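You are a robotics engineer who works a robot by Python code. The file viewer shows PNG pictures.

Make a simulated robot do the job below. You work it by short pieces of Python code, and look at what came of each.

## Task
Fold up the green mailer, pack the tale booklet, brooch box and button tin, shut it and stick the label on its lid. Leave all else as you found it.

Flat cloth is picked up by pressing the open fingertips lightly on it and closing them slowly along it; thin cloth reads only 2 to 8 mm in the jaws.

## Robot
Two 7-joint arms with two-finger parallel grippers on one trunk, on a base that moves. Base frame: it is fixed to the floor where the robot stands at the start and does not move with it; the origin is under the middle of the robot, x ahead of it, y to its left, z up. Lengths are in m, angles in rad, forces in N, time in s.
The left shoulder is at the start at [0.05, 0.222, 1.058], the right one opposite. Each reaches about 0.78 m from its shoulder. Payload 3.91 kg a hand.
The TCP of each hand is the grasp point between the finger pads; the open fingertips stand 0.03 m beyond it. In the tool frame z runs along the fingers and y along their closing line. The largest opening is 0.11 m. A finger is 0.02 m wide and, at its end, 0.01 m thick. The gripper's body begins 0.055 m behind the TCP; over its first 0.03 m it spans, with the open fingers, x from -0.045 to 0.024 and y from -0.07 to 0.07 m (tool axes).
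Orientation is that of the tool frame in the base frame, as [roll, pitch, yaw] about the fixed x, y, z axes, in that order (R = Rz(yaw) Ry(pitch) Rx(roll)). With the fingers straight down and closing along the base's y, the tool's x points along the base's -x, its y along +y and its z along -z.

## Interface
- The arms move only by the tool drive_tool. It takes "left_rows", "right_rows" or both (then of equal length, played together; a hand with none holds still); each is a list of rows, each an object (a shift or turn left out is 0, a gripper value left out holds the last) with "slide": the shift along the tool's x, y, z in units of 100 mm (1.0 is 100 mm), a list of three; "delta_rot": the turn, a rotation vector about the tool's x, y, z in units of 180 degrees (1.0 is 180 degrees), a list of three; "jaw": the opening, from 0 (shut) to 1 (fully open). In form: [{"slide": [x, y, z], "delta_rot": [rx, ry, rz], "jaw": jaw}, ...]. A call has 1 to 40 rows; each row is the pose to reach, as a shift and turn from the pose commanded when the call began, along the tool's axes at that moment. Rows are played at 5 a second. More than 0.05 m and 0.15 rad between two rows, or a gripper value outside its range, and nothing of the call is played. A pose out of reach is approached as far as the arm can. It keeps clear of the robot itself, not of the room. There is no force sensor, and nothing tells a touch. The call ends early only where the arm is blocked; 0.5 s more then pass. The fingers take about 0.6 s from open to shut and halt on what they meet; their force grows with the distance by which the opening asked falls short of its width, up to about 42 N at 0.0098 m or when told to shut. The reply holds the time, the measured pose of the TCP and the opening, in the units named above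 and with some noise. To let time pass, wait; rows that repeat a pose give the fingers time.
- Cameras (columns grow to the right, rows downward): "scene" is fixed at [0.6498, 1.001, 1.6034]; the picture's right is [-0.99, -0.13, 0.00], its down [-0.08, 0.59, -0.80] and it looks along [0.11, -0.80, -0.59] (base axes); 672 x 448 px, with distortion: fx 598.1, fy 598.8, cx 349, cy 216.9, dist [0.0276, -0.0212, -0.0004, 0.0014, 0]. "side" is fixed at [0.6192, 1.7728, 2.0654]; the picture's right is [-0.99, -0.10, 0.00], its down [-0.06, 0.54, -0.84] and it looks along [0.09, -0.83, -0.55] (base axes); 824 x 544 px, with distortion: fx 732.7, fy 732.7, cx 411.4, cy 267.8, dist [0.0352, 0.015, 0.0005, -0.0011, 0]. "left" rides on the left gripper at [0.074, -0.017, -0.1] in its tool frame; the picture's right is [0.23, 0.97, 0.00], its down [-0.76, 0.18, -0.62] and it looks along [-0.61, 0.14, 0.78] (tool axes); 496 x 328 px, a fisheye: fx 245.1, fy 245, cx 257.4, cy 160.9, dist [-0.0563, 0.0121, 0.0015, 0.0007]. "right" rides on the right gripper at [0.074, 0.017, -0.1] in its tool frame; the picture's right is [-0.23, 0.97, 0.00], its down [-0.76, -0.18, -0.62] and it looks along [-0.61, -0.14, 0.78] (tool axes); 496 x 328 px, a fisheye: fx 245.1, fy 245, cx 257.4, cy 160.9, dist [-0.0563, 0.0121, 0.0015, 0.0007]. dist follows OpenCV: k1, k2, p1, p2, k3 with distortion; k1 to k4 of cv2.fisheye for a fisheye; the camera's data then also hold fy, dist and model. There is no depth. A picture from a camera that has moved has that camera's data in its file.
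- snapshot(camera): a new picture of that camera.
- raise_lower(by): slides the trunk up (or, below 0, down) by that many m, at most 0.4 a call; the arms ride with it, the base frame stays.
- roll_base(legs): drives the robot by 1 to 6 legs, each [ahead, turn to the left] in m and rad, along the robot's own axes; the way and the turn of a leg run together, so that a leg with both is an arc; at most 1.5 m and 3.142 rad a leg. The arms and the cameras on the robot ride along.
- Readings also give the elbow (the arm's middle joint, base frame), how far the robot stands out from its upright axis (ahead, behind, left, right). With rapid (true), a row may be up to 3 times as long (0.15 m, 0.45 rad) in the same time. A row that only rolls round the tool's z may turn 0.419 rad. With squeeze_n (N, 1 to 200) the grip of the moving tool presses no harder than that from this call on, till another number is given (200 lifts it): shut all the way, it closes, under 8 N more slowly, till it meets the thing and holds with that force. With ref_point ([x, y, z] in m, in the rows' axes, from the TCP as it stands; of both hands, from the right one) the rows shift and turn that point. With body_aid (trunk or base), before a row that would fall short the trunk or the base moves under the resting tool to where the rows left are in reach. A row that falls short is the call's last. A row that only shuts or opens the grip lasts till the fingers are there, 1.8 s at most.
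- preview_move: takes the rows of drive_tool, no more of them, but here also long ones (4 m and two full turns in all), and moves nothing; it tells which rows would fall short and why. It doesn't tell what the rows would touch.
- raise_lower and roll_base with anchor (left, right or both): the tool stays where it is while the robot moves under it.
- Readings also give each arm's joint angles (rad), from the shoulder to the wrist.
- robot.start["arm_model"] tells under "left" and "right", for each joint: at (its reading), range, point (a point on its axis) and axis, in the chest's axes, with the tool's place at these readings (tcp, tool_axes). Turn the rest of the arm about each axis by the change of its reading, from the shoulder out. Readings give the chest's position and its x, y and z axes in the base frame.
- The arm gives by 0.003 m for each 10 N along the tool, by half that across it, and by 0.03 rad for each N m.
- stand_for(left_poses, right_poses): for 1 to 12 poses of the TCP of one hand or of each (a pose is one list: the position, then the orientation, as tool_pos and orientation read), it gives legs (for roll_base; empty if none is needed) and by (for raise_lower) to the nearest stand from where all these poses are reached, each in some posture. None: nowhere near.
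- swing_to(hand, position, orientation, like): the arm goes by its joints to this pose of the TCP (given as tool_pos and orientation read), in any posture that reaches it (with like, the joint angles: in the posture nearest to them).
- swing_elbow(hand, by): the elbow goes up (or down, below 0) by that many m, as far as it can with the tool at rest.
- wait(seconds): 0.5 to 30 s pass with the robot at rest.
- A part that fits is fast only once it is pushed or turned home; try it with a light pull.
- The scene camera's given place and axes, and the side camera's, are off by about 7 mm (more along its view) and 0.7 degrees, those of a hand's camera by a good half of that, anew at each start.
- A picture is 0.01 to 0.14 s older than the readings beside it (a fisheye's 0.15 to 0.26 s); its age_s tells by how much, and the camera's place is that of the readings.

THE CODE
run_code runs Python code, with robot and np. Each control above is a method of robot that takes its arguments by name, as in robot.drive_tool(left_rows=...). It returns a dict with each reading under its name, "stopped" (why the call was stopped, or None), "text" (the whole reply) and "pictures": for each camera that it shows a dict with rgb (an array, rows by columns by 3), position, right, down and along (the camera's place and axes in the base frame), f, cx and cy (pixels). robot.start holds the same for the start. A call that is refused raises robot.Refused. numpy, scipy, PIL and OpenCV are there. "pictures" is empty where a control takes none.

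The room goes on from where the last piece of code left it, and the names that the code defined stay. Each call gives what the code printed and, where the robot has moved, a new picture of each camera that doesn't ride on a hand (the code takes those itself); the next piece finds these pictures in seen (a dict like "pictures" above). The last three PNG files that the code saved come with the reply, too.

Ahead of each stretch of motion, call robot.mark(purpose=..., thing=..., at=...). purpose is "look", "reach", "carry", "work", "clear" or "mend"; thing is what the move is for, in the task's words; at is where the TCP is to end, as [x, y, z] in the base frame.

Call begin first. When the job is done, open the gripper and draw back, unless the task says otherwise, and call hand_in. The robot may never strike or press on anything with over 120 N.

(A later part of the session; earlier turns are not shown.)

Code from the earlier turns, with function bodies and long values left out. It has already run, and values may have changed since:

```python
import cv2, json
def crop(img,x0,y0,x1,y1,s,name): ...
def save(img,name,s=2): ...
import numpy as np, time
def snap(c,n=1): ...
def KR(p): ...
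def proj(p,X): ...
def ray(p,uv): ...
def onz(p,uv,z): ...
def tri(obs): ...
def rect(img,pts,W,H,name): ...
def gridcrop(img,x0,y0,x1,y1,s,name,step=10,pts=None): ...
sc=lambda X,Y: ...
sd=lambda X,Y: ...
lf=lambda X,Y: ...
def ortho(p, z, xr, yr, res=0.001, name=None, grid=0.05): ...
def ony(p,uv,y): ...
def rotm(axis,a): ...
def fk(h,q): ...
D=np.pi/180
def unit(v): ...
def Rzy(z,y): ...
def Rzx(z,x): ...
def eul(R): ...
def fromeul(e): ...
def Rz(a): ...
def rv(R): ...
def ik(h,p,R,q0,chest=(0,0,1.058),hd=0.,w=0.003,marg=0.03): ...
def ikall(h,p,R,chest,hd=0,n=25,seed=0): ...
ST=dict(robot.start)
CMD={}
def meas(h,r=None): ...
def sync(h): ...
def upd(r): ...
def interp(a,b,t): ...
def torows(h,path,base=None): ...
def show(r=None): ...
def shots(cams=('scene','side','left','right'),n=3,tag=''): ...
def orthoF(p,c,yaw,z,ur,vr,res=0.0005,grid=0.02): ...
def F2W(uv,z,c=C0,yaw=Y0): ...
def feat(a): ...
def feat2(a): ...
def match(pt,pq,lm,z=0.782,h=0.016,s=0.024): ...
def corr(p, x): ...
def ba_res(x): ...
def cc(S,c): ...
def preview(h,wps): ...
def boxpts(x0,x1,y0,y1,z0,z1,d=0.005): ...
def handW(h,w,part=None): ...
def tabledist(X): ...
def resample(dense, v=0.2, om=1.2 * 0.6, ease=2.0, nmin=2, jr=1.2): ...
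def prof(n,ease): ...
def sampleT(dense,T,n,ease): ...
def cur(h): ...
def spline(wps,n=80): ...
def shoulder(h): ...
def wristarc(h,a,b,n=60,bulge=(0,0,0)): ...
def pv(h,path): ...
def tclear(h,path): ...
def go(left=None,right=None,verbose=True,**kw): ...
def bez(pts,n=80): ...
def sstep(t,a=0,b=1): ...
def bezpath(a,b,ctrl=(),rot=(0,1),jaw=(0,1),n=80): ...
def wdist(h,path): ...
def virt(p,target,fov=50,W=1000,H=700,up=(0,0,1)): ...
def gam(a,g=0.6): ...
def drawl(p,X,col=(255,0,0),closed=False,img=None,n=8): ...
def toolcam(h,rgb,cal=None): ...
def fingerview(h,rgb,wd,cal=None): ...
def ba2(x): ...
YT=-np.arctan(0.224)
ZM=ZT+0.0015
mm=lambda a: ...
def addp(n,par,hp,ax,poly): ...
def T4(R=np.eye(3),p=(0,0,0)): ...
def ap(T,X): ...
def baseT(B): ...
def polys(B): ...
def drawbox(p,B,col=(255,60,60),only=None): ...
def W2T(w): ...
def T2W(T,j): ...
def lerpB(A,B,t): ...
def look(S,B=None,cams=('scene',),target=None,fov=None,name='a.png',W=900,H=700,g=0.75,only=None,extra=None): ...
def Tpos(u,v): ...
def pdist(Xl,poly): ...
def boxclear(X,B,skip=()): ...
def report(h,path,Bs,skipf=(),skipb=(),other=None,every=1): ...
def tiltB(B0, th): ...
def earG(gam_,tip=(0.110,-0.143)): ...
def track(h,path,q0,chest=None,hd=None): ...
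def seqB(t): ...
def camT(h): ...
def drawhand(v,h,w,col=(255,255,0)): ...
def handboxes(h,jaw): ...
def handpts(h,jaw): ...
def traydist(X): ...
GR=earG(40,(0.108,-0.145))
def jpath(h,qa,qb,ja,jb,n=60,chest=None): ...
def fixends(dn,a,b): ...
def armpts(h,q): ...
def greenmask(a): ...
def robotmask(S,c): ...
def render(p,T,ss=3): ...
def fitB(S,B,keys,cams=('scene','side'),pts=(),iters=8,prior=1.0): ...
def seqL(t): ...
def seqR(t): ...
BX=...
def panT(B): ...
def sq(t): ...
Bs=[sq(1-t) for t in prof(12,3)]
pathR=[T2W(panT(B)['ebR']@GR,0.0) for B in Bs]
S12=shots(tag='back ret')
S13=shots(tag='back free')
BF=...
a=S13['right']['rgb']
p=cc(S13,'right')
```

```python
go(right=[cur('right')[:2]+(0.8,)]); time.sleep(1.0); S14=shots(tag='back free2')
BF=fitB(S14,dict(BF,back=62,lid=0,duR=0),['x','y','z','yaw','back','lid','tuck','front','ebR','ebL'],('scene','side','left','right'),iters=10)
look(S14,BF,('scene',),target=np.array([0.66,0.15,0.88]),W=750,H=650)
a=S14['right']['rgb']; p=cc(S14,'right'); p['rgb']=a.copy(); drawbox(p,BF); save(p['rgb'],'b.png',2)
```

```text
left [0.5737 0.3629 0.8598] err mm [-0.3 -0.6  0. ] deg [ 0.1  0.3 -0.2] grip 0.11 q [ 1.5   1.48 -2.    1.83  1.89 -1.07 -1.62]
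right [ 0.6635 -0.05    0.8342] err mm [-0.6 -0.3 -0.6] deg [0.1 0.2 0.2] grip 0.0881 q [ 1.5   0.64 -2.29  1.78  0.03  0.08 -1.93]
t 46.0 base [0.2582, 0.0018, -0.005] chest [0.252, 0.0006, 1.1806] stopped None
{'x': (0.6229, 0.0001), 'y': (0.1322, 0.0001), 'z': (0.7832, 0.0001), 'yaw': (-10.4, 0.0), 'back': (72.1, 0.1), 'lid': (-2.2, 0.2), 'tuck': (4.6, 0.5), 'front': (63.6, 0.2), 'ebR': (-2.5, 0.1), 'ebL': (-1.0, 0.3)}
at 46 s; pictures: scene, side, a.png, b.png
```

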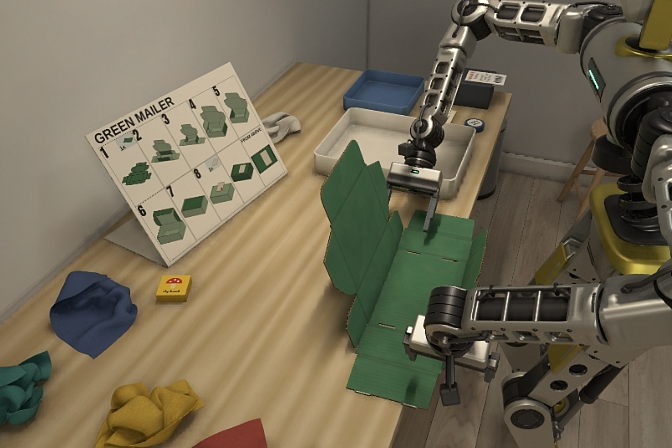

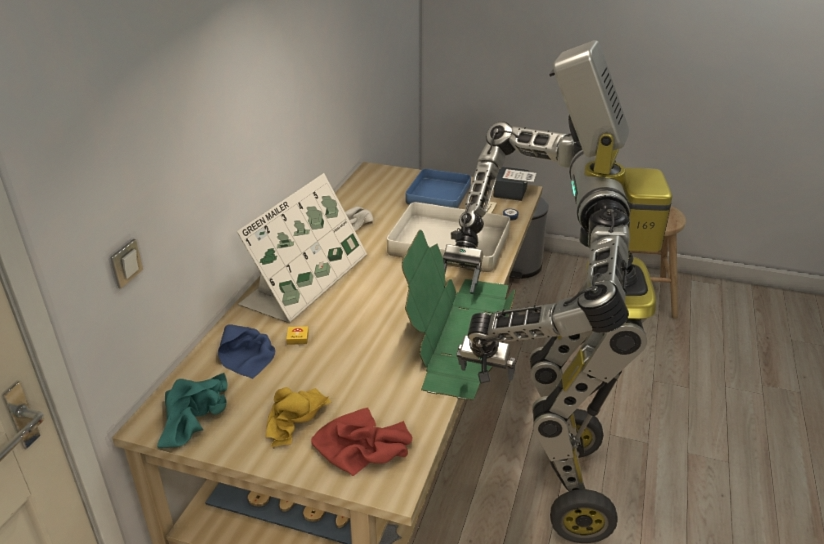

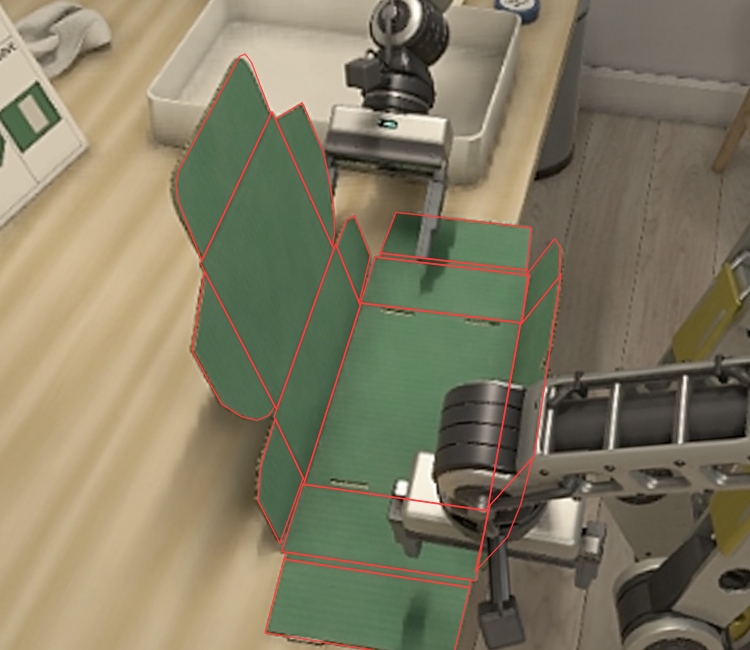

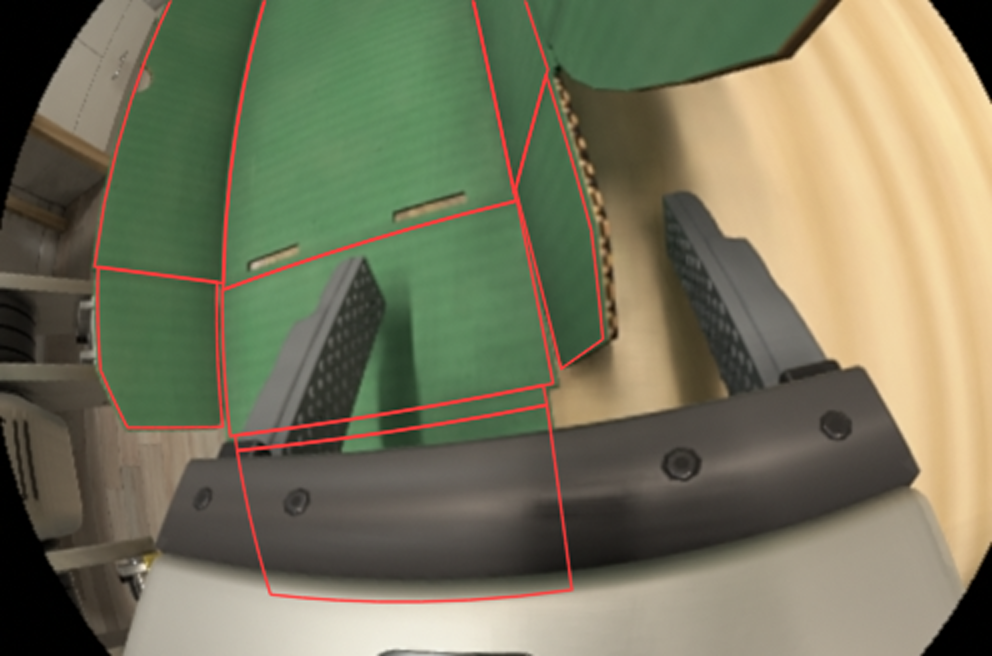

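```python
BX=dict(x=0.6225,y=0.1315,yaw=-10.4,z=ZM,front=64,back=70.5)
GR=earG(40,(0.110,-0.143))
for e in(-30,-38,-45):
    Bs=[dict(BX,back=b,ebR=e,lid=min(0,(160-b)*1.5)) for b in(150,160,168)]
    print(e); pr=[T2W(panT(B)['ebR']@GR,0.03) for B in Bs]; report('right',pr,Bs,skipf=('ebR',))
report('left',[cur('left')]*3,Bs)
def sq(t): return dict(BX,back=70.5+97.5*t,ebR=-40*sstep(t,0.25,0.95))
pr=[T2W(panT(sq(t))['ebR']@GR,0.03) for t in np.linspace(0,1,12)]
report('right',pr,[sq(t) for t in np.linspace(0,1,12)],skipf=('ebR',),every=2); Q,E=track('right',pr,ST['right_joint angles']); print(Q[[0,-1]].round(2),E.max()); pv('right',pr);
```

```text
-30
 0 fing outR 19 body duR 38 table 22 tray 43 wr 0.34
 1 fing outR 15 body inR 25 table 18 tray 39 wr 0.33
 2 fing outR 9 body inR 10 table 12 tray 28 wr 0.34
-38
 0 fing back 23 body ebR 44 table 27 tray 55 wr 0.34
 1 fing outR 18 body inR 38 table 21 tray 49 wr 0.33
 2 fing outR 13 body duR 21 table 16 tray 46 wr 0.33
-45
 0 fing back 23 body ebR 44 table 30 tray 70 wr 0.34
 1 fing outR 21 body ebR 44 table 24 tray 63 wr 0.33
 2 fing outR 16 body duR 27 table 19 tray 57 wr 0.33
 0 fing duL 32 body duL 64 table 48 tray 510 wr 0.39
 1 fing duL 34 body duL 91 table 48 tray 510 wr 0.39
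 2 fing duL 36 body duL 92 table 48 tray 510 wr 0.39
 0 fing back 24 body duR 14 table 24 tray 40 wr 0.46
 2 fing back 24 body duR 14 table 29 tray 48 wr 0.41
 4 fing outR 23 body duR 15 table 26 tray 41 wr 0.38
 6 fing outR 21 body duR 24 table 24 tray 42 wr 0.36
 8 fing outR 22 body duR 38 table 25 tray 48 wr 0.35
10 fing outR 20 body inR 42 table 23 tray 52 wr 0.33
11 fing outR 13 body inR 27 table 16 tray 48 wr 0.33
[[ 1.54  0.5  -2.37  1.48  0.11  0.53 -1.67]
 [ 1.54  0.28 -2.54  2.09 -0.22 -1.05 -2.84]] 6.148191368366675e-05
preview: every row is in reach
at 46 s; pictures: scene, side
```

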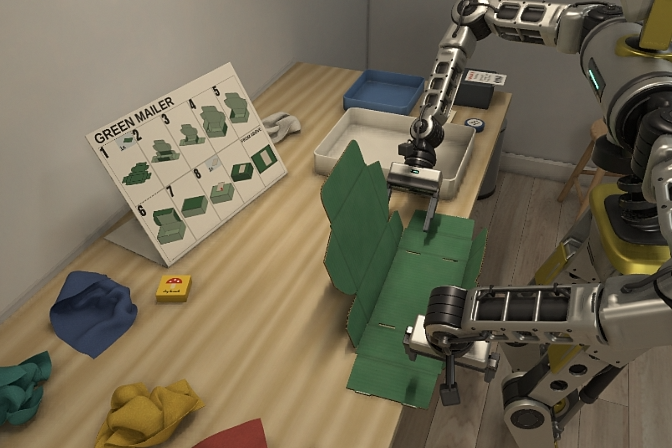

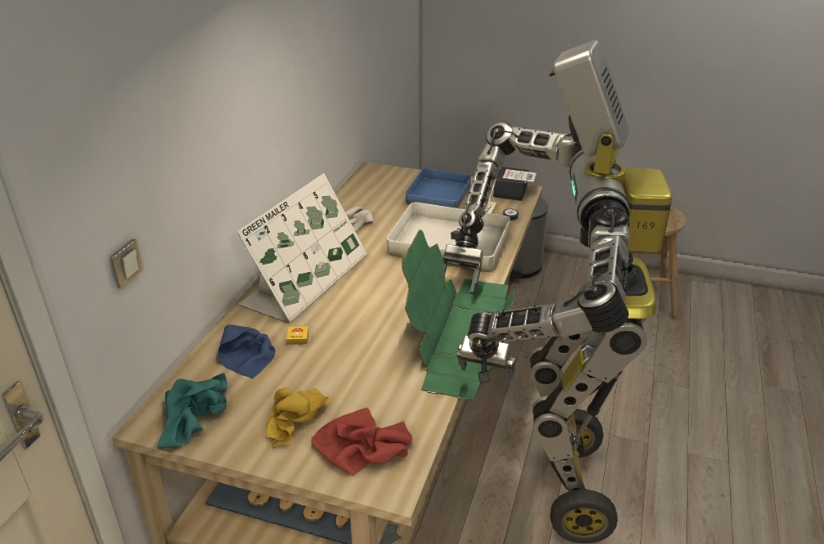

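```python
g0=T2W(panT(sq(0))['ebR']@GR,0.25)
pa=resample(spline([cur('right'),g0]),v=0.06,om=0.5,ease=1)+[g0[:2]+(0.0,)]
robot.mark(purpose='work',thing='green mailer back wall',at=pr[-1][0].tolist())
go(right=pa,squeeze_n=200)
if 0.001<ST['right_grip_width']<0.005:
    Bs=[sq(t) for t in prof(18,2.5)]; pathR=[T2W(panT(B)['ebR']@GR,0.0) for B in Bs]
    go(right=pathR+[pathR[-1]]*10); S15=shots(tag='back over2',n=1)
    BF=fitB(S15,dict(Bs[-1],back=162,lid=-5),['x','y','z','yaw','back','lid','roll'],('scene','side','left'),iters=10)
    look(S15,BF,('scene','left'),target=np.array([0.60,0.15,0.81]),W=750,H=650)
```

```text
left [0.5737 0.363  0.8598] err mm [-0.3 -0.5  0. ] deg [ 0.   0.2 -0.1] grip 0.11 q [ 1.51  1.48 -1.99  1.84  1.89 -1.08 -1.61]
right [ 0.6824 -0.0486  0.8337] err mm [-1.1 -0.2  0.1] deg [-0.   0.1  0. ] grip 0.0019 q [ 1.55  0.51 -2.36  1.5   0.09  0.52 -1.65]
t 47.9 base [0.2582, 0.0018, -0.005] chest [0.2529, 0.0008, 1.1764] stopped None
left [0.5734 0.3627 0.8601] err mm [-0.6 -0.8  0.3] deg [ 0.   0.2 -0.1] grip 0.11 q [ 1.5   1.48 -2.    1.83  1.89 -1.07 -1.62]
right [ 0.623  -0.0254  0.8325] err mm [ 1.6 -1.1  5.9] deg [ 1.   0.9 -0.3] grip 0.0082 q [ 1.58  0.26 -2.56  2.11 -0.22 -1.03 -2.78]
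t 53.6 base [0.2582, 0.0018, -0.005] chest [0.2528, -0.0013, 1.1811] stopped None
{'x': (0.6147, 0.0002), 'y': (0.1429, 0.0002), 'z': (0.7886, 0.0003), 'yaw': (-10.7, 0.1), 'back': (158.2, 0.7), 'lid': (-9.4, 0.9), 'roll': (0.8, 0.1)}
at 54 s; pictures: scene, side, a.png
```

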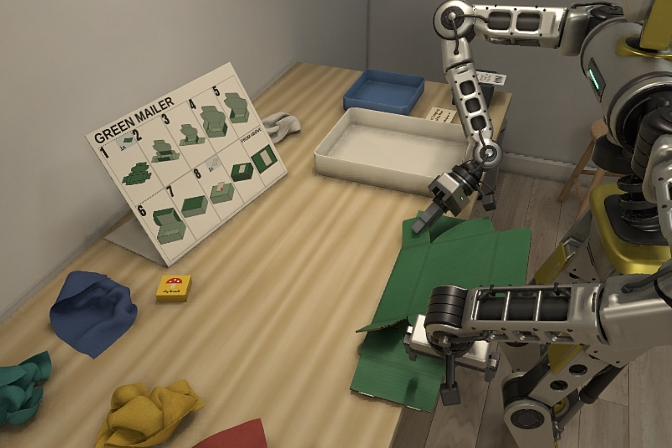

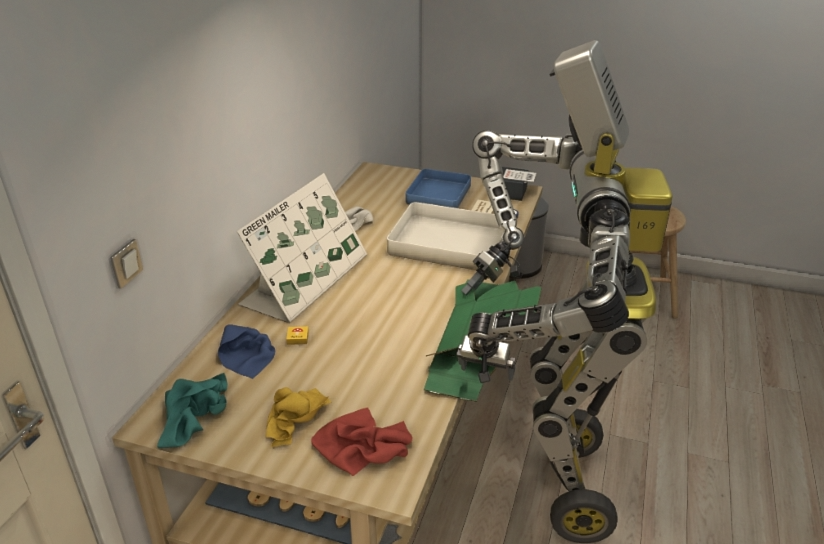

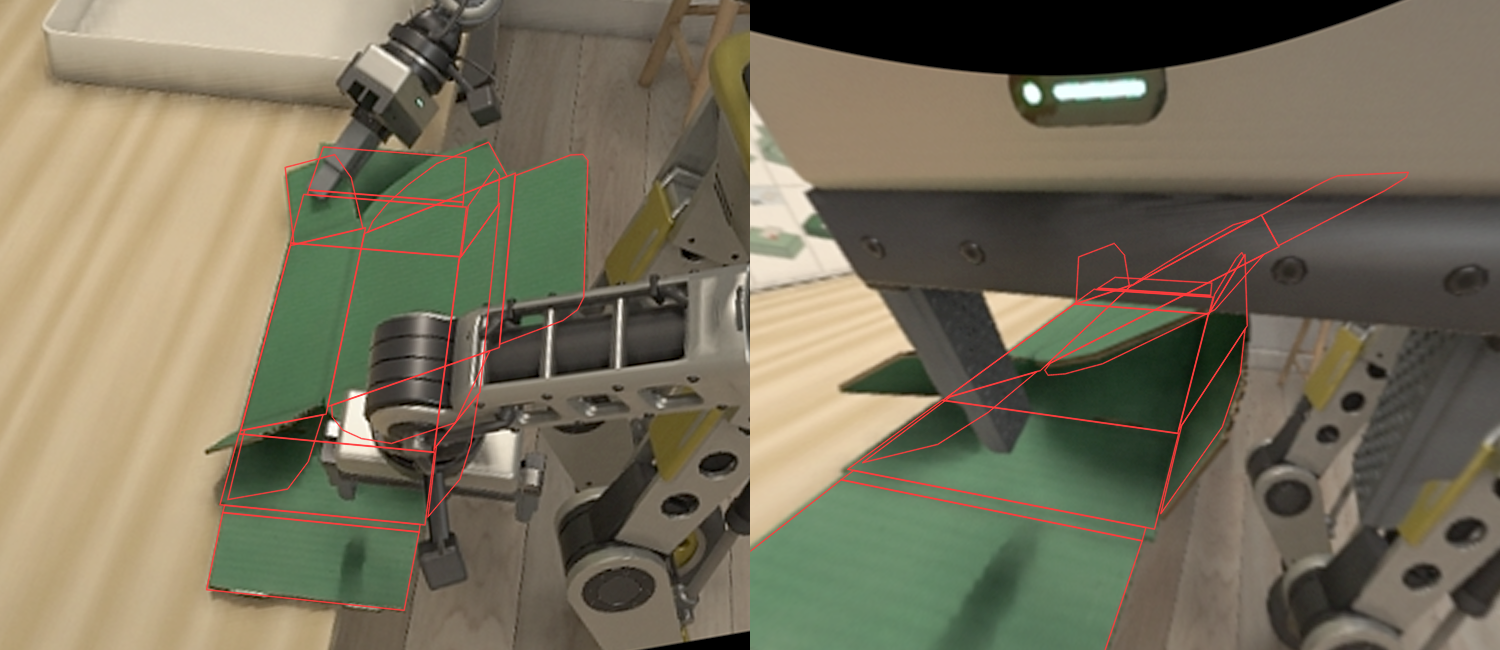

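```python
Bs=[sq(1-0.88*t) for t in prof(15,2.5)]; pathR=[T2W(panT(B)['ebR']@GR,0.0) for B in Bs]
go(right=pathR); S16=shots(tag='back ret2',n=1)
go(right=[cur('right')[:2]+(0.6,)]*3); S17=shots(tag='back free3')
BF=fitB(S17,dict(BX,back=78,x=0.617,y=0.138,ebL=-10,ebR=-10),['x','y','z','yaw','back','lid','front','ebR','ebL'],('scene','side','left','right'),iters=10)
look(S17,BF,('scene','left'),target=np.array([0.62,0.17,0.84]),W=750,H=650)
a=S17['right']['rgb']; p=cc(S17,'right'); p['rgb']=a.copy(); drawbox(p,BF); save(p['rgb'],'b.png',2)
```

```text
Traceback (most recent call last):
  File "code42", line 3, in <module>
    go(right=pathR); S16=shots(tag='back ret2',n=1)
    ~~^^^^^^^^^^^^^
  File "code13", line 67, in go
    r=robot.drive_tool(**{h+'_rows':torows(h,P_[h][i:j]) for h in P_},**kw); upd(r)
Refused: row 6 steps farther than a row can; nothing moved
at 54 s; pictures: scene, side
```

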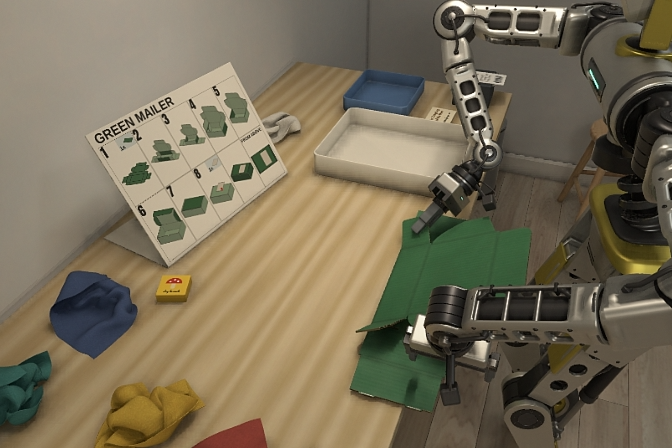

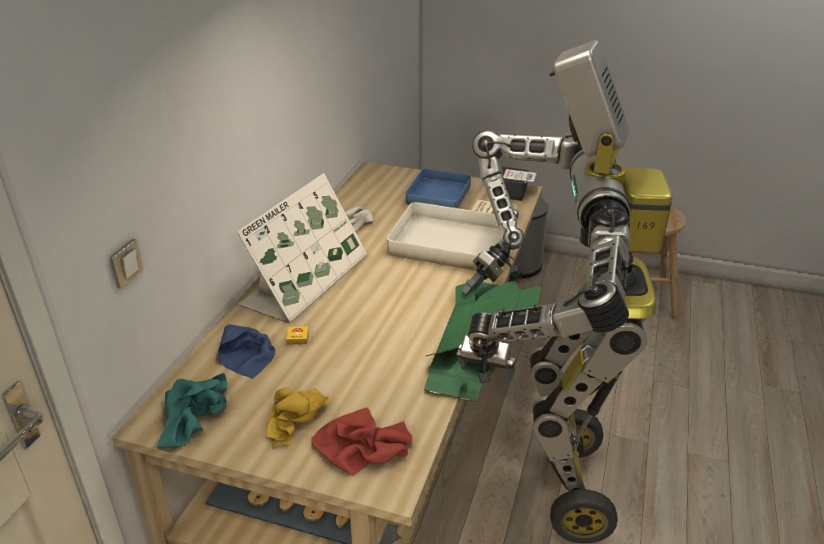

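```python
Bs=[sq(1-0.88*t) for t in prof(18,2.5)]; pathR=[T2W(panT(B)['ebR']@GR,0.0) for B in Bs]
go(right=pathR); S16=shots(tag='back ret2',n=1)
BF=fitB(S16,dict(BX,back=82,x=0.617,y=0.138,ebL=-10,ebR=0),['x','y','z','yaw','pitch','roll','back','front','ebL'],('scene','side','left','right'),iters=10)
look(S16,BF,('scene','left'),target=np.array([0.62,0.17,0.84]),W=750,H=650)
```

```text
left [0.5732 0.361  0.8603] err mm [-0.8 -2.5  0.5] deg [-0.1 -0.  -0.2] grip 0.11 q [ 1.5   1.48 -2.    1.83  1.89 -1.07 -1.62]
right [ 0.6716 -0.0452  0.8407] err mm [-1.1  1.3  4.4] deg [-1.   0.1  0.6] grip 0.0021 q [ 1.62  0.52 -2.43  1.67  0.28  0.28 -1.97]
t 57.7 base [0.2582, 0.0018, -0.005] chest [0.2526, -0.0011, 1.1813] stopped None
{'x': (0.6086, 0.0001), 'y': (0.127, 0.0002), 'z': (0.7922, 0.0001), 'yaw': (-5.5, 0.0), 'pitch': (-5.7, 0.1), 'roll': (2.9, 0.0), 'back': (97.0, 0.1), 'front': (52.3, 0.3), 'ebL': (3.8, 0.2)}
at 58 s; pictures: scene, side, a.png
```

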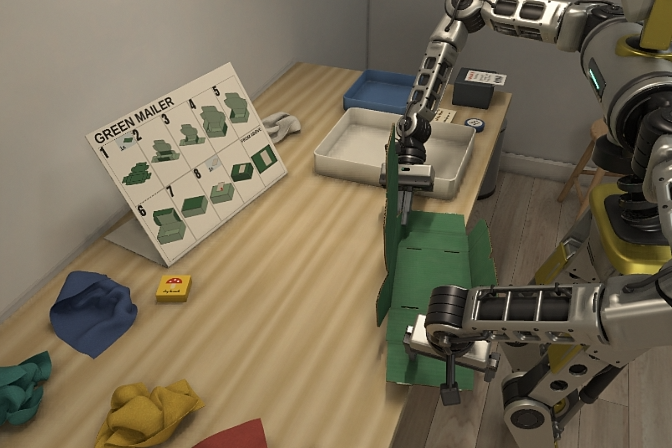

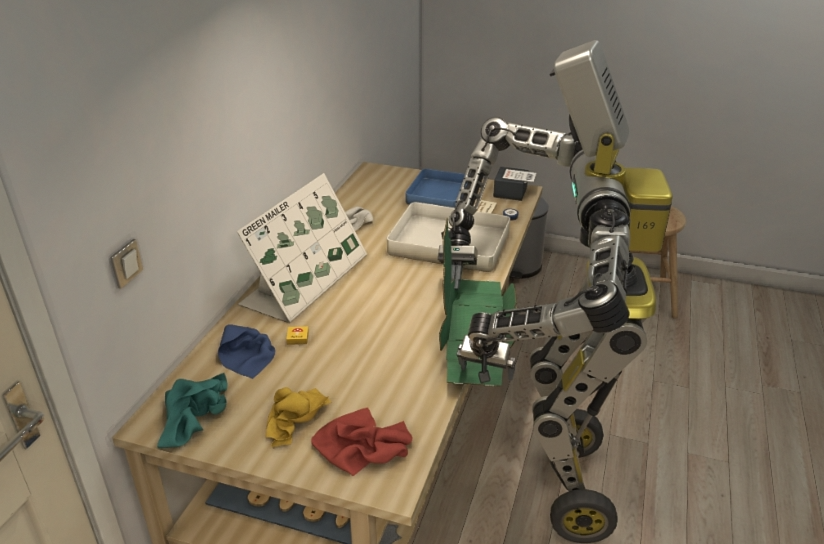

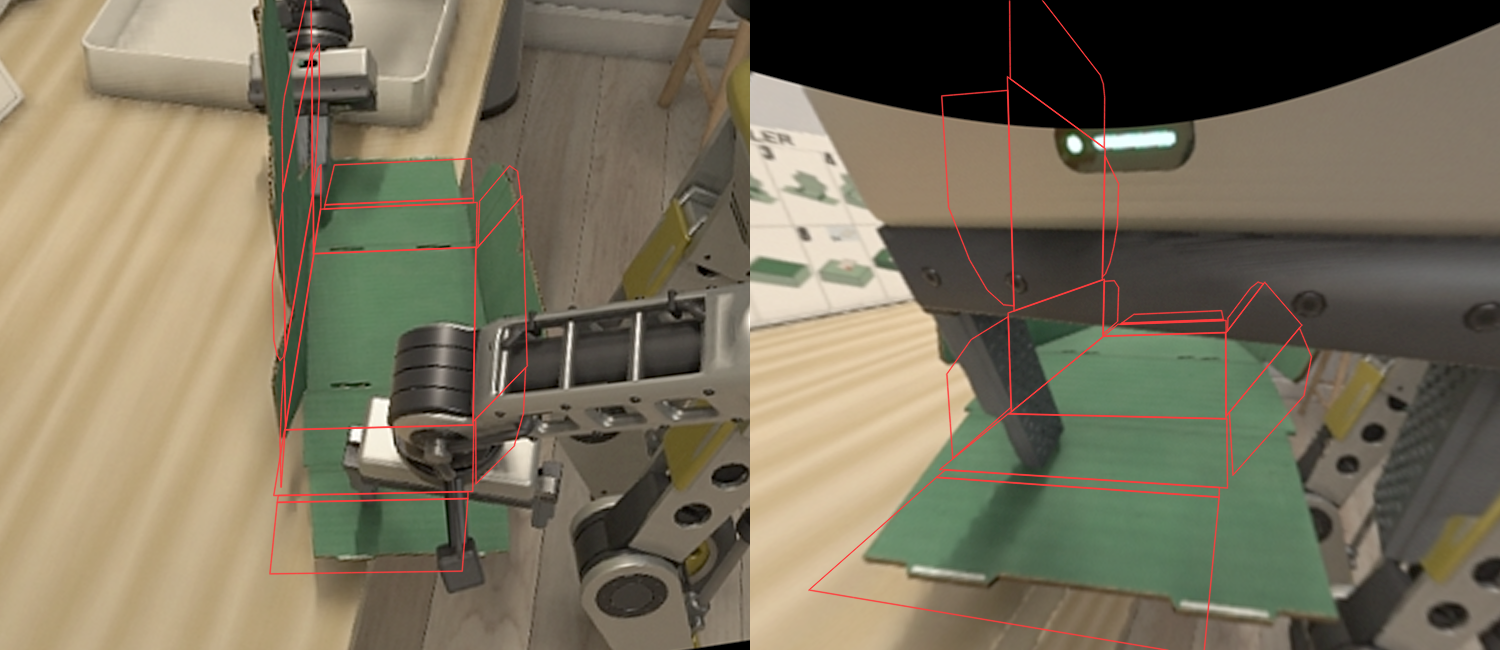

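```python
BF=dict(BX,back=84,x=0.598,y=0.125,z=0.805,yaw=0,roll=11,pitch=0,ebL=-20,ebR=-12,front=60,outR=-11)
for _ in range(2): BF=fitB(S16,BF,['x','y','z','yaw','pitch','roll','back','front','ebL','outR','outL','lid'],('scene','side','left','right'),iters=8)
look(S16,BF,('scene','left'),target=np.array([0.62,0.17,0.84]),W=750,H=650)
a=S16['right']['rgb']; p=cc(S16,'right'); p['rgb']=a.copy(); drawbox(p,BF); save(p['rgb'],'b.png',2)
```

```text
{'x': (0.6018, 0.0001), 'y': (0.1247, 0.0003), 'z': (0.8142, 0.0004), 'yaw': (0.1, 0.0), 'pitch': (-0.4, 0.1), 'roll': (12.5, 0.2), 'back': (86.9, 0.2), 'front': (64.9, 0.5), 'ebL': (-11.2, 0.4), 'outR': (8.6, 0.4), 'outL': (-16.8, 0.4), 'lid': (-0.1, 0.3)}
{'x': (0.5994, 0.0001), 'y': (0.1289, 0.0001), 'z': (0.822, 0.0002), 'yaw': (-0.5, 0.0), 'pitch': (1.2, 0.0), 'roll': (12.1, 0.0), 'back': (81.6, 0.0), 'front': (69.9, 0.4), 'ebL': (-10.0, 0.3), 'outR': (6.0, 0.3), 'outL': (-21.0, 0.2), 'lid': (2.4, 0.1)}
at 58 s; pictures: a.png, b.png
```

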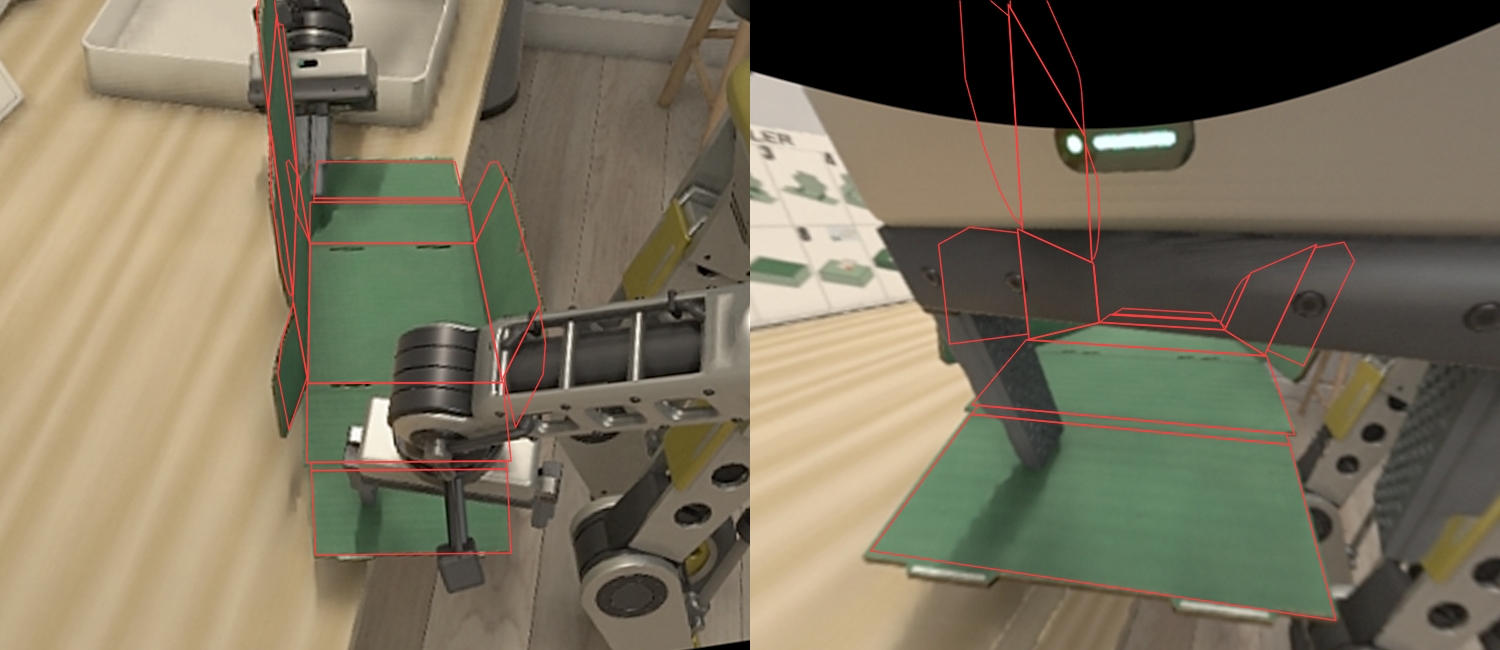

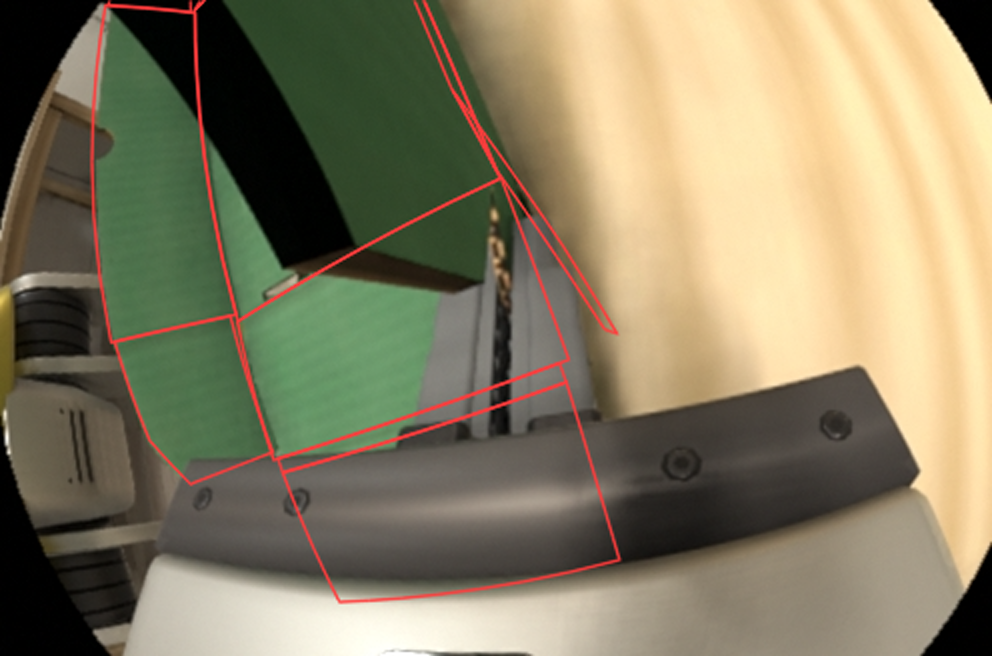

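```python
best=[]
for ro in(13,15,17,19):
    Bt=dict(BF,roll=ro,pitch=0,outR=ro,z=ZM+0.116*np.sin(ro*D)); best.append(fitB(S16,Bt,['x','y','yaw','back','front','outL','ebL'],('scene','side','left'),iters=6))
    T=panT(best[-1]); print(ro,sum((((render(cc(S16,c),T)-greenmask(S16[c]['rgb']))**2)*(robotmask(S16,c)==0)*(cv2.dilate((render(cc(S16,c),panT(BF))>0.1).astype(np.uint8),np.ones((41,41),np.uint8)))).sum() for c in('scene','side','left')))
```

```text
{'x': (0.6005, 0.0002), 'y': (0.1303, 0.0001), 'yaw': (-0.3, 0.1), 'back': (84.6, 0.1), 'front': (66.5, 0.6), 'outL': (-15.6, 0.1), 'ebL': (-10.7, 0.3)}
13 841.07465
{'x': (0.6011, 0.0002), 'y': (0.1309, 0.0001), 'yaw': (-0.1, 0.1), 'back': (84.6, 0.1), 'front': (66.2, 0.6), 'outL': (-21.2, 0.1), 'ebL': (-9.9, 0.3)}
15 722.20337
{'x': (0.6011, 0.0002), 'y': (0.132, 0.0001), 'yaw': (-0.2, 0.1), 'back': (84.4, 0.1), 'front': (67.6, 0.6), 'outL': (-26.9, 0.1), 'ebL': (-8.7, 0.3)}
17 838.5071
{'x': (0.6022, 0.0002), 'y': (0.1248, 0.0002), 'yaw': (0.2, 0.1), 'back': (84.3, 0.1), 'front': (66.7, 0.5), 'outL': (-31.2, 0.1), 'ebL': (-6.2, 0.3)}
19 4202.3853
at 58 s; pictures: none, as the robot has not moved
```

```python
Ba=dict(best[1],outL=0); Bb=dict(Ba,roll=0,outR=0,z=ZM+0.001,yaw=YT/D,**Tpos(0.046,0.145))
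mp,mR=meas('right'); Gb=np.linalg.inv(baseT(Ba))@T4(mR,mp); off=CMD['right'][0]-mp
dn=[]
for t in np.linspace(0,1,30):
    B=lerpB(Ba,Bb,t); B['z']=ZM+0.001*t+0.116*np.sin(B['roll']*D); w=T2W(baseT(B)@Gb,0.0); dn.append((w[0]+off*(1-min(1,3*t)),w[1],0.0))
pathR=resample(dn,v=0.05,om=0.25); print(len(pathR),pathR[-1][0],tclear('right',pathR))
robot.mark(purpose='mend',thing='green mailer',at=pathR[-1][0].tolist())
go(right=pathR+[pathR[-1][:2]+(0.5,)]*3); S17=shots(tag='back free3')
BF=dict(Bb,back=78,ebL=-10,ebR=-12,lid=0,z=0.783)
for _ in range(2): BF=fitB(S17,BF,['x','y','z','yaw','back','lid','front','ebR','ebL'],('scene','side','left','right'),iters=8)
look(S17,BF,('scene','left'),target=np.array([0.62,0.17,0.84]),W=750,H=650)
a=S17['right']['rgb']; p=cc(S17,'right'); p['rgb']=a.copy(); drawbox(p,BF); save(p['rgb'],'b.png',2)
```

```text
9 [ 0.66226909 -0.04253946  0.85622328] [29 32 36 38 40 42 43 45 45]
left [0.5731 0.363  0.8589] err mm [-0.9 -0.5 -0.9] deg [-0.1 -0.  -0.2] grip 0.11 q [ 1.5   1.48 -2.    1.83  1.89 -1.06 -1.62]
right [ 0.661  -0.0424  0.8561] err mm [-1.3  0.1 -0.1] deg [ 0.1 -0.1 -0.3] grip 0.0551 q [ 1.84  0.35 -2.55  1.89  0.7  -0.09 -2.01]
t 60.5 base [0.2582, 0.0018, -0.005] chest [0.2528, 0.0001, 1.181] stopped None
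{'x': (0.6421, 0.0001), 'y': (0.1369, 0.0), 'z': (0.7868, 0.0001), 'yaw': (-16.3, 0.0), 'back': (83.8, 0.0), 'lid': (-0.8, 0.0), 'front': (73.7, 0.3), 'ebR': (-13.6, 0.1), 'ebL': (-15.7, 0.4)}
{'x': (0.6505, 0.0001), 'y': (0.1367, 0.0001), 'z': (0.784, 0.0001), 'yaw': (-19.0, 0.0), 'back': (87.9, 0.1), 'lid': (-4.5, 0.1), 'front': (61.1, 0.4), 'ebR': (-16.6, 0.2), 'ebL': (-10.0, 0.4)}
at 61 s; pictures: scene, side, a.png, b.png
```

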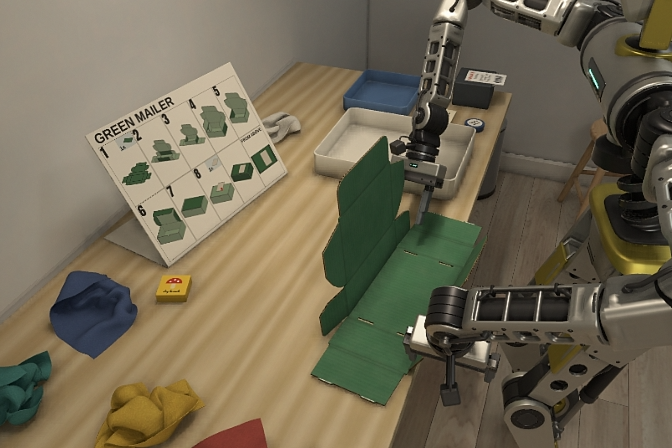

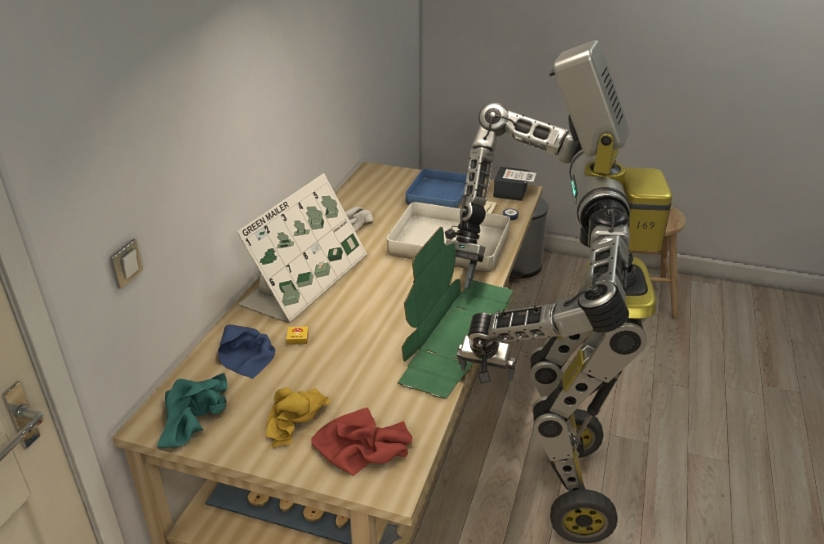

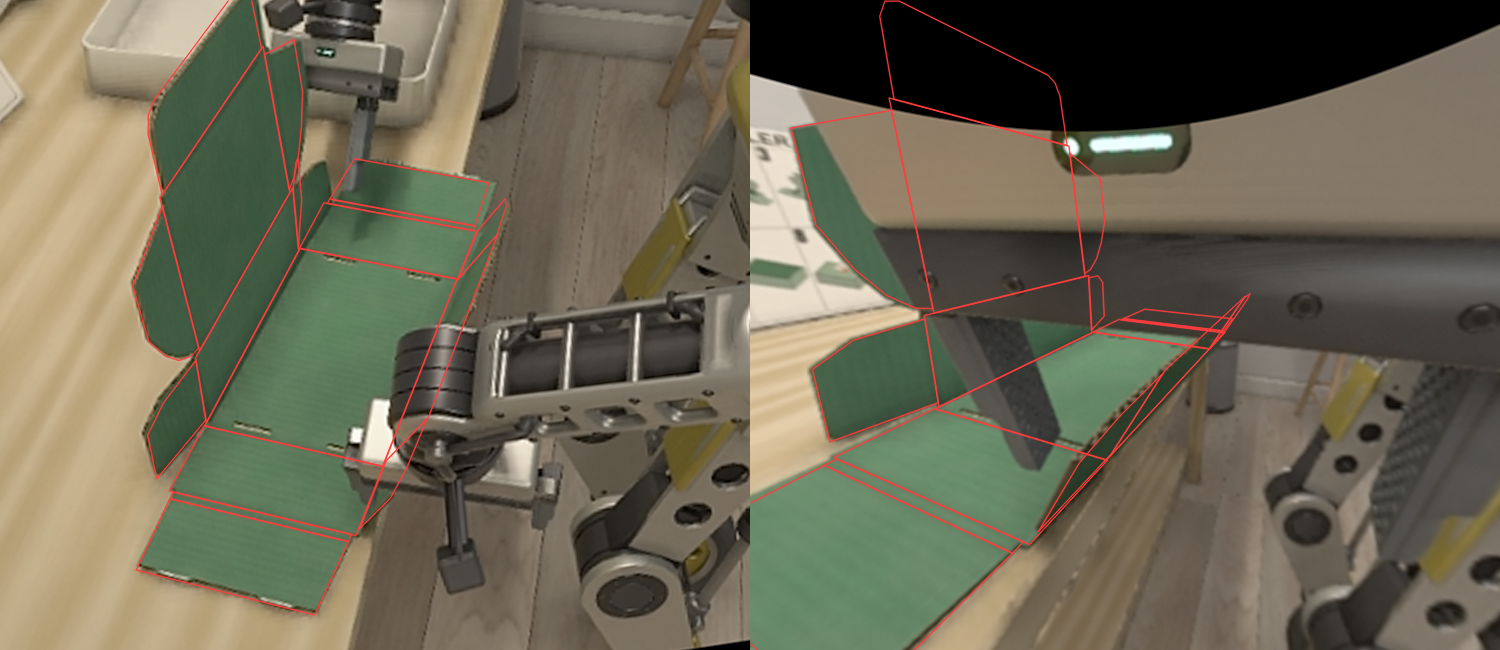

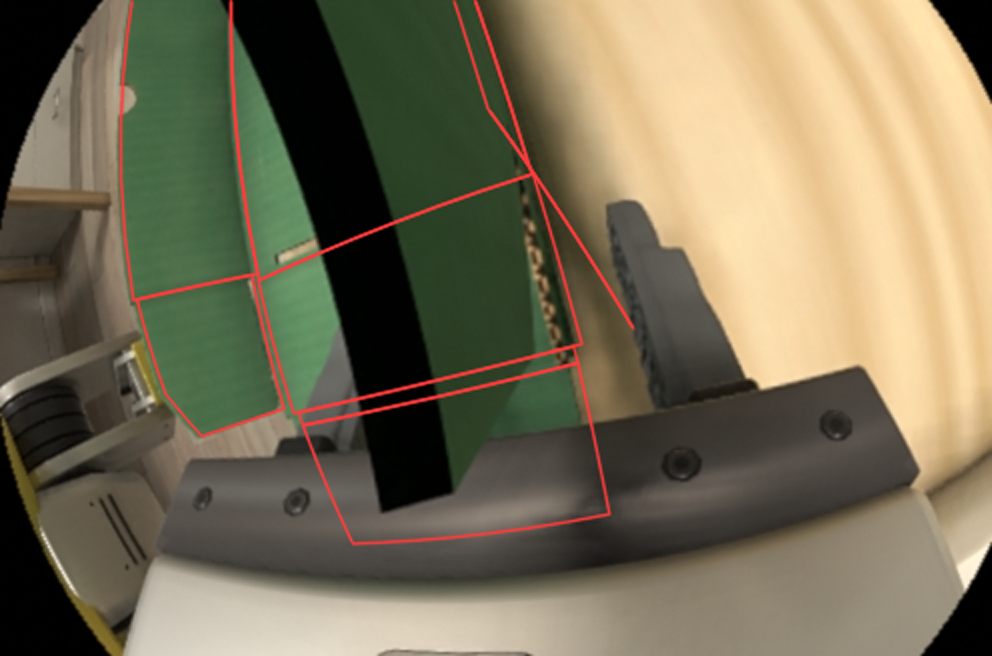

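```python
BF=dict(BF,ebR=5,outL=0)
for _ in range(2): BF=fitB(S17,BF,['x','y','z','yaw','back','lid','front','ebR','ebL','duR','duL','efR','efL'],('scene','side','left'),iters=8)
report('right',[cur('right')],BF); report('left',[cur('left')],BF)
look(S17,BF,('scene',),target=np.array([0.66,0.0,0.89]),fov=14,W=750,H=650,extra=lambda v:drawhand(v,'right',cur('right')))
```

```text
{'x': (0.6475, 0.0002), 'y': (0.1375, 0.0002), 'z': (0.7856, 0.0002), 'yaw': (-20.0, 0.1), 'back': (87.2, 0.3), 'lid': (-1.9, 0.4), 'front': (65.4, 0.5), 'ebR': (0.8, 0.9), 'ebL': (-9.1, 0.4), 'duR': (-10.4, 5.7), 'duL': (0.7, 0.5), 'efR': (-1.4, 0.7), 'efL': (-0.1, 0.7)}
{'x': (0.6473, 0.0002), 'y': (0.1377, 0.0002), 'z': (0.7857, 0.0002), 'yaw': (-20.1, 0.1), 'back': (87.2, 0.3), 'lid': (-2.0, 0.4), 'front': (65.8, 0.5), 'ebR': (0.1, 0.9), 'ebL': (-9.3, 0.4), 'duR': (-13.8, 10.4), 'duL': (0.8, 0.5), 'efR': (-1.2, 0.7), 'efL': (-0.3, 0.7)}
 0 fing ebR 23 body duR 0 table 42 tray 84 wr 0.38
 0 fing efL 3 body efL 82 table 48 tray 510 wr 0.39
at 61 s; pictures: a.png
```

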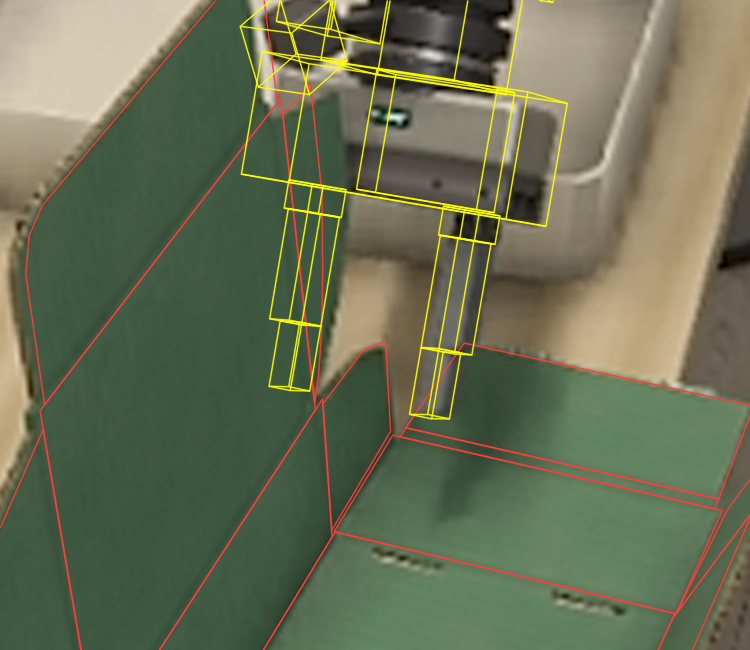

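```python
BX=dict(x=0.648,y=0.1365,yaw=-20.0,z=ZM,front=65,back=86,lid=-2,ebL=-9)
def frontG(v,lean=25,r=0.036):
    d=np.array([-np.cos(lean*D),np.sin(lean*D),0]); return T4(Rzy(-d,[0,0,1]),np.array([-0.074-r,v,0])+0.03*d)
GL=frontG(0.045); gL=T2W(panT(BX)['front']@GL,0.25)
bu,bv,bw=baseT(BX)[:3,:3].T
l0=cur('left'); via=(gL[0]+0.10*bv+0.008*bw,interp(l0,gL,0.5)[1],0.75)
pathL=resample(spline([l0,via,gL]),v=0.12,ease=1.5)
def bpose(B,tip,d,x,jaw):
    T=baseT(B); R=T[:3,:3]@Rzx(-unit(d),x); return (ap(T,tip)[0]-0.03*R[:,2],R,jaw)
r0=cur('right'); r1=(r0[0]-0.055*bv+0.005*bw,r0[1],0.4)
pathR=resample(spline([r0,r1]),v=0.08,ease=1.5)
report('left',pathL,BX,other=pathR); report('right',pathR,BX)
print(robot.preview_move(left_rows=torows('left',pathL))['text'],robot.preview_move(right_rows=torows('right',pathR))['text'])
```

```text
0 fing efL 8 body efL 85 table 47 tray 508 wr 0.39 hand 334
 1 fing efL 21 body efL 78 table 46 tray 497 wr 0.39 hand 336
 2 fing efL 32 body efL 67 table 45 tray 480 wr 0.39 hand 333
 3 fing efL 30 body efL 54 table 44 tray 460 wr 0.38 hand 327
 4 fing efL 21 body efL 43 table 41 tray 438 wr 0.36 hand 312
 5 fing front 15 body efL 38 table 36 tray 417 wr 0.35 hand 294
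 6 fing front 12 body efL 35 table 35 tray 397 wr 0.33 hand 276
 7 fing front 12 body front 32 table 36 tray 378 wr 0.32 hand 260
 8 fing front 12 body front 32 table 36 tray 371 wr 0.31 hand 255
 0 fing ebR 20 body duR 5 table 43 tray 80 wr 0.37
 1 fing ebR 18 body duR 11 table 44 tray 68 wr 0.37
 2 fing ebR 18 body duR 19 table 46 tray 57 wr 0.36
 3 fing ebR 19 body duR 31 table 47 tray 47 wr 0.35
 4 fing ebR 21 body duR 36 table 48 tray 44 wr 0.35
every row is in reach every row is in reach
at 61 s; pictures: scene, side
```

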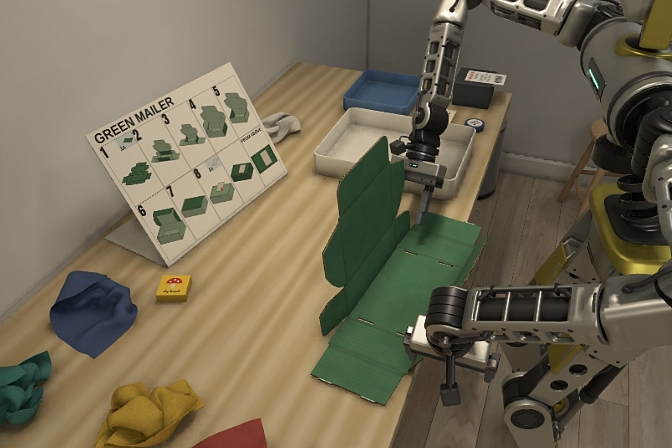

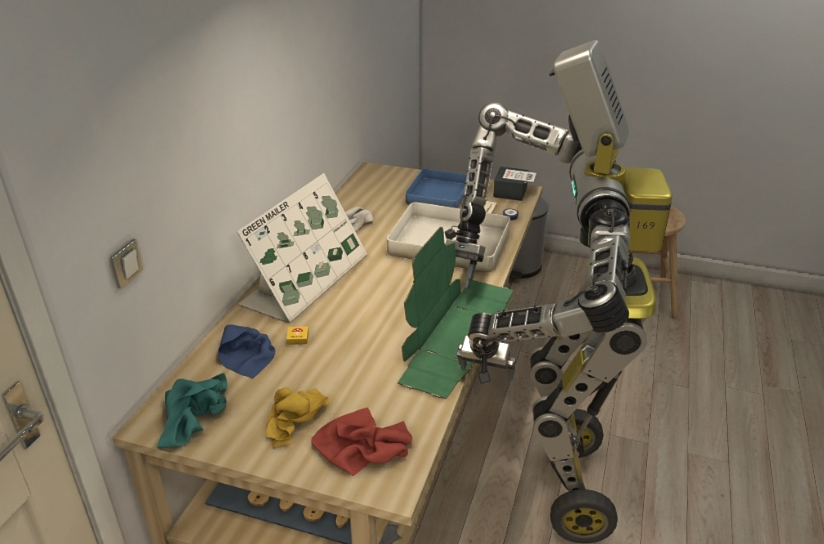

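```python
r1=(r0[0]-0.07*bv+0.012*bw,r0[1],0.4); pathR=resample(spline([r0,r1]),v=0.08,ease=1.5)
robot.mark(purpose='reach',thing='green mailer front wall',at=gL[0].tolist())
go(left=pathL,right=pathR); S18=shots(tag='L straddles')
BF=dict(BX,z=0.784)
BF=fitB(S18,BF,['x','y','z','yaw','back','lid','front','ebR','ebL','duR','efR'],('scene','side','left','right'),iters=8)
look(S18,BF,('left','right'),target=np.array([0.64,0.1,0.82]),W=750,H=650)
```

```text
left [0.5741 0.2237 0.8392] err mm [ 1.  -1.4  0.4] deg [-0.3  0.2  0.1] grip 0.047 q [ 1.44  1.36 -2.16  2.16  1.41 -0.43 -1.32]
right [ 0.6373 -0.108   0.869 ] err mm [-1.   0.3  0.8] deg [ 0.1  0.2 -0.2] grip 0.0439 q [ 1.89  0.66 -2.56  2.04  1.32 -0.16 -2.83]
t 62.8 base [0.2582, 0.0018, -0.005] chest [0.2527, 0.0005, 1.1765] stopped None
{'x': (0.6467, 0.0001), 'y': (0.1345, 0.0001), 'z': (0.7825, 0.0001), 'yaw': (-19.3, 0.0), 'back': (84.6, 0.3), 'lid': (0.8, 0.4), 'front': (66.1, 0.3), 'ebR': (2.1, 0.6), 'ebL': (-11.0, 0.4), 'duR': (-1.4, 1.2), 'efR': (4.5, 0.5)}
at 63 s; pictures: scene, side, a.png
```

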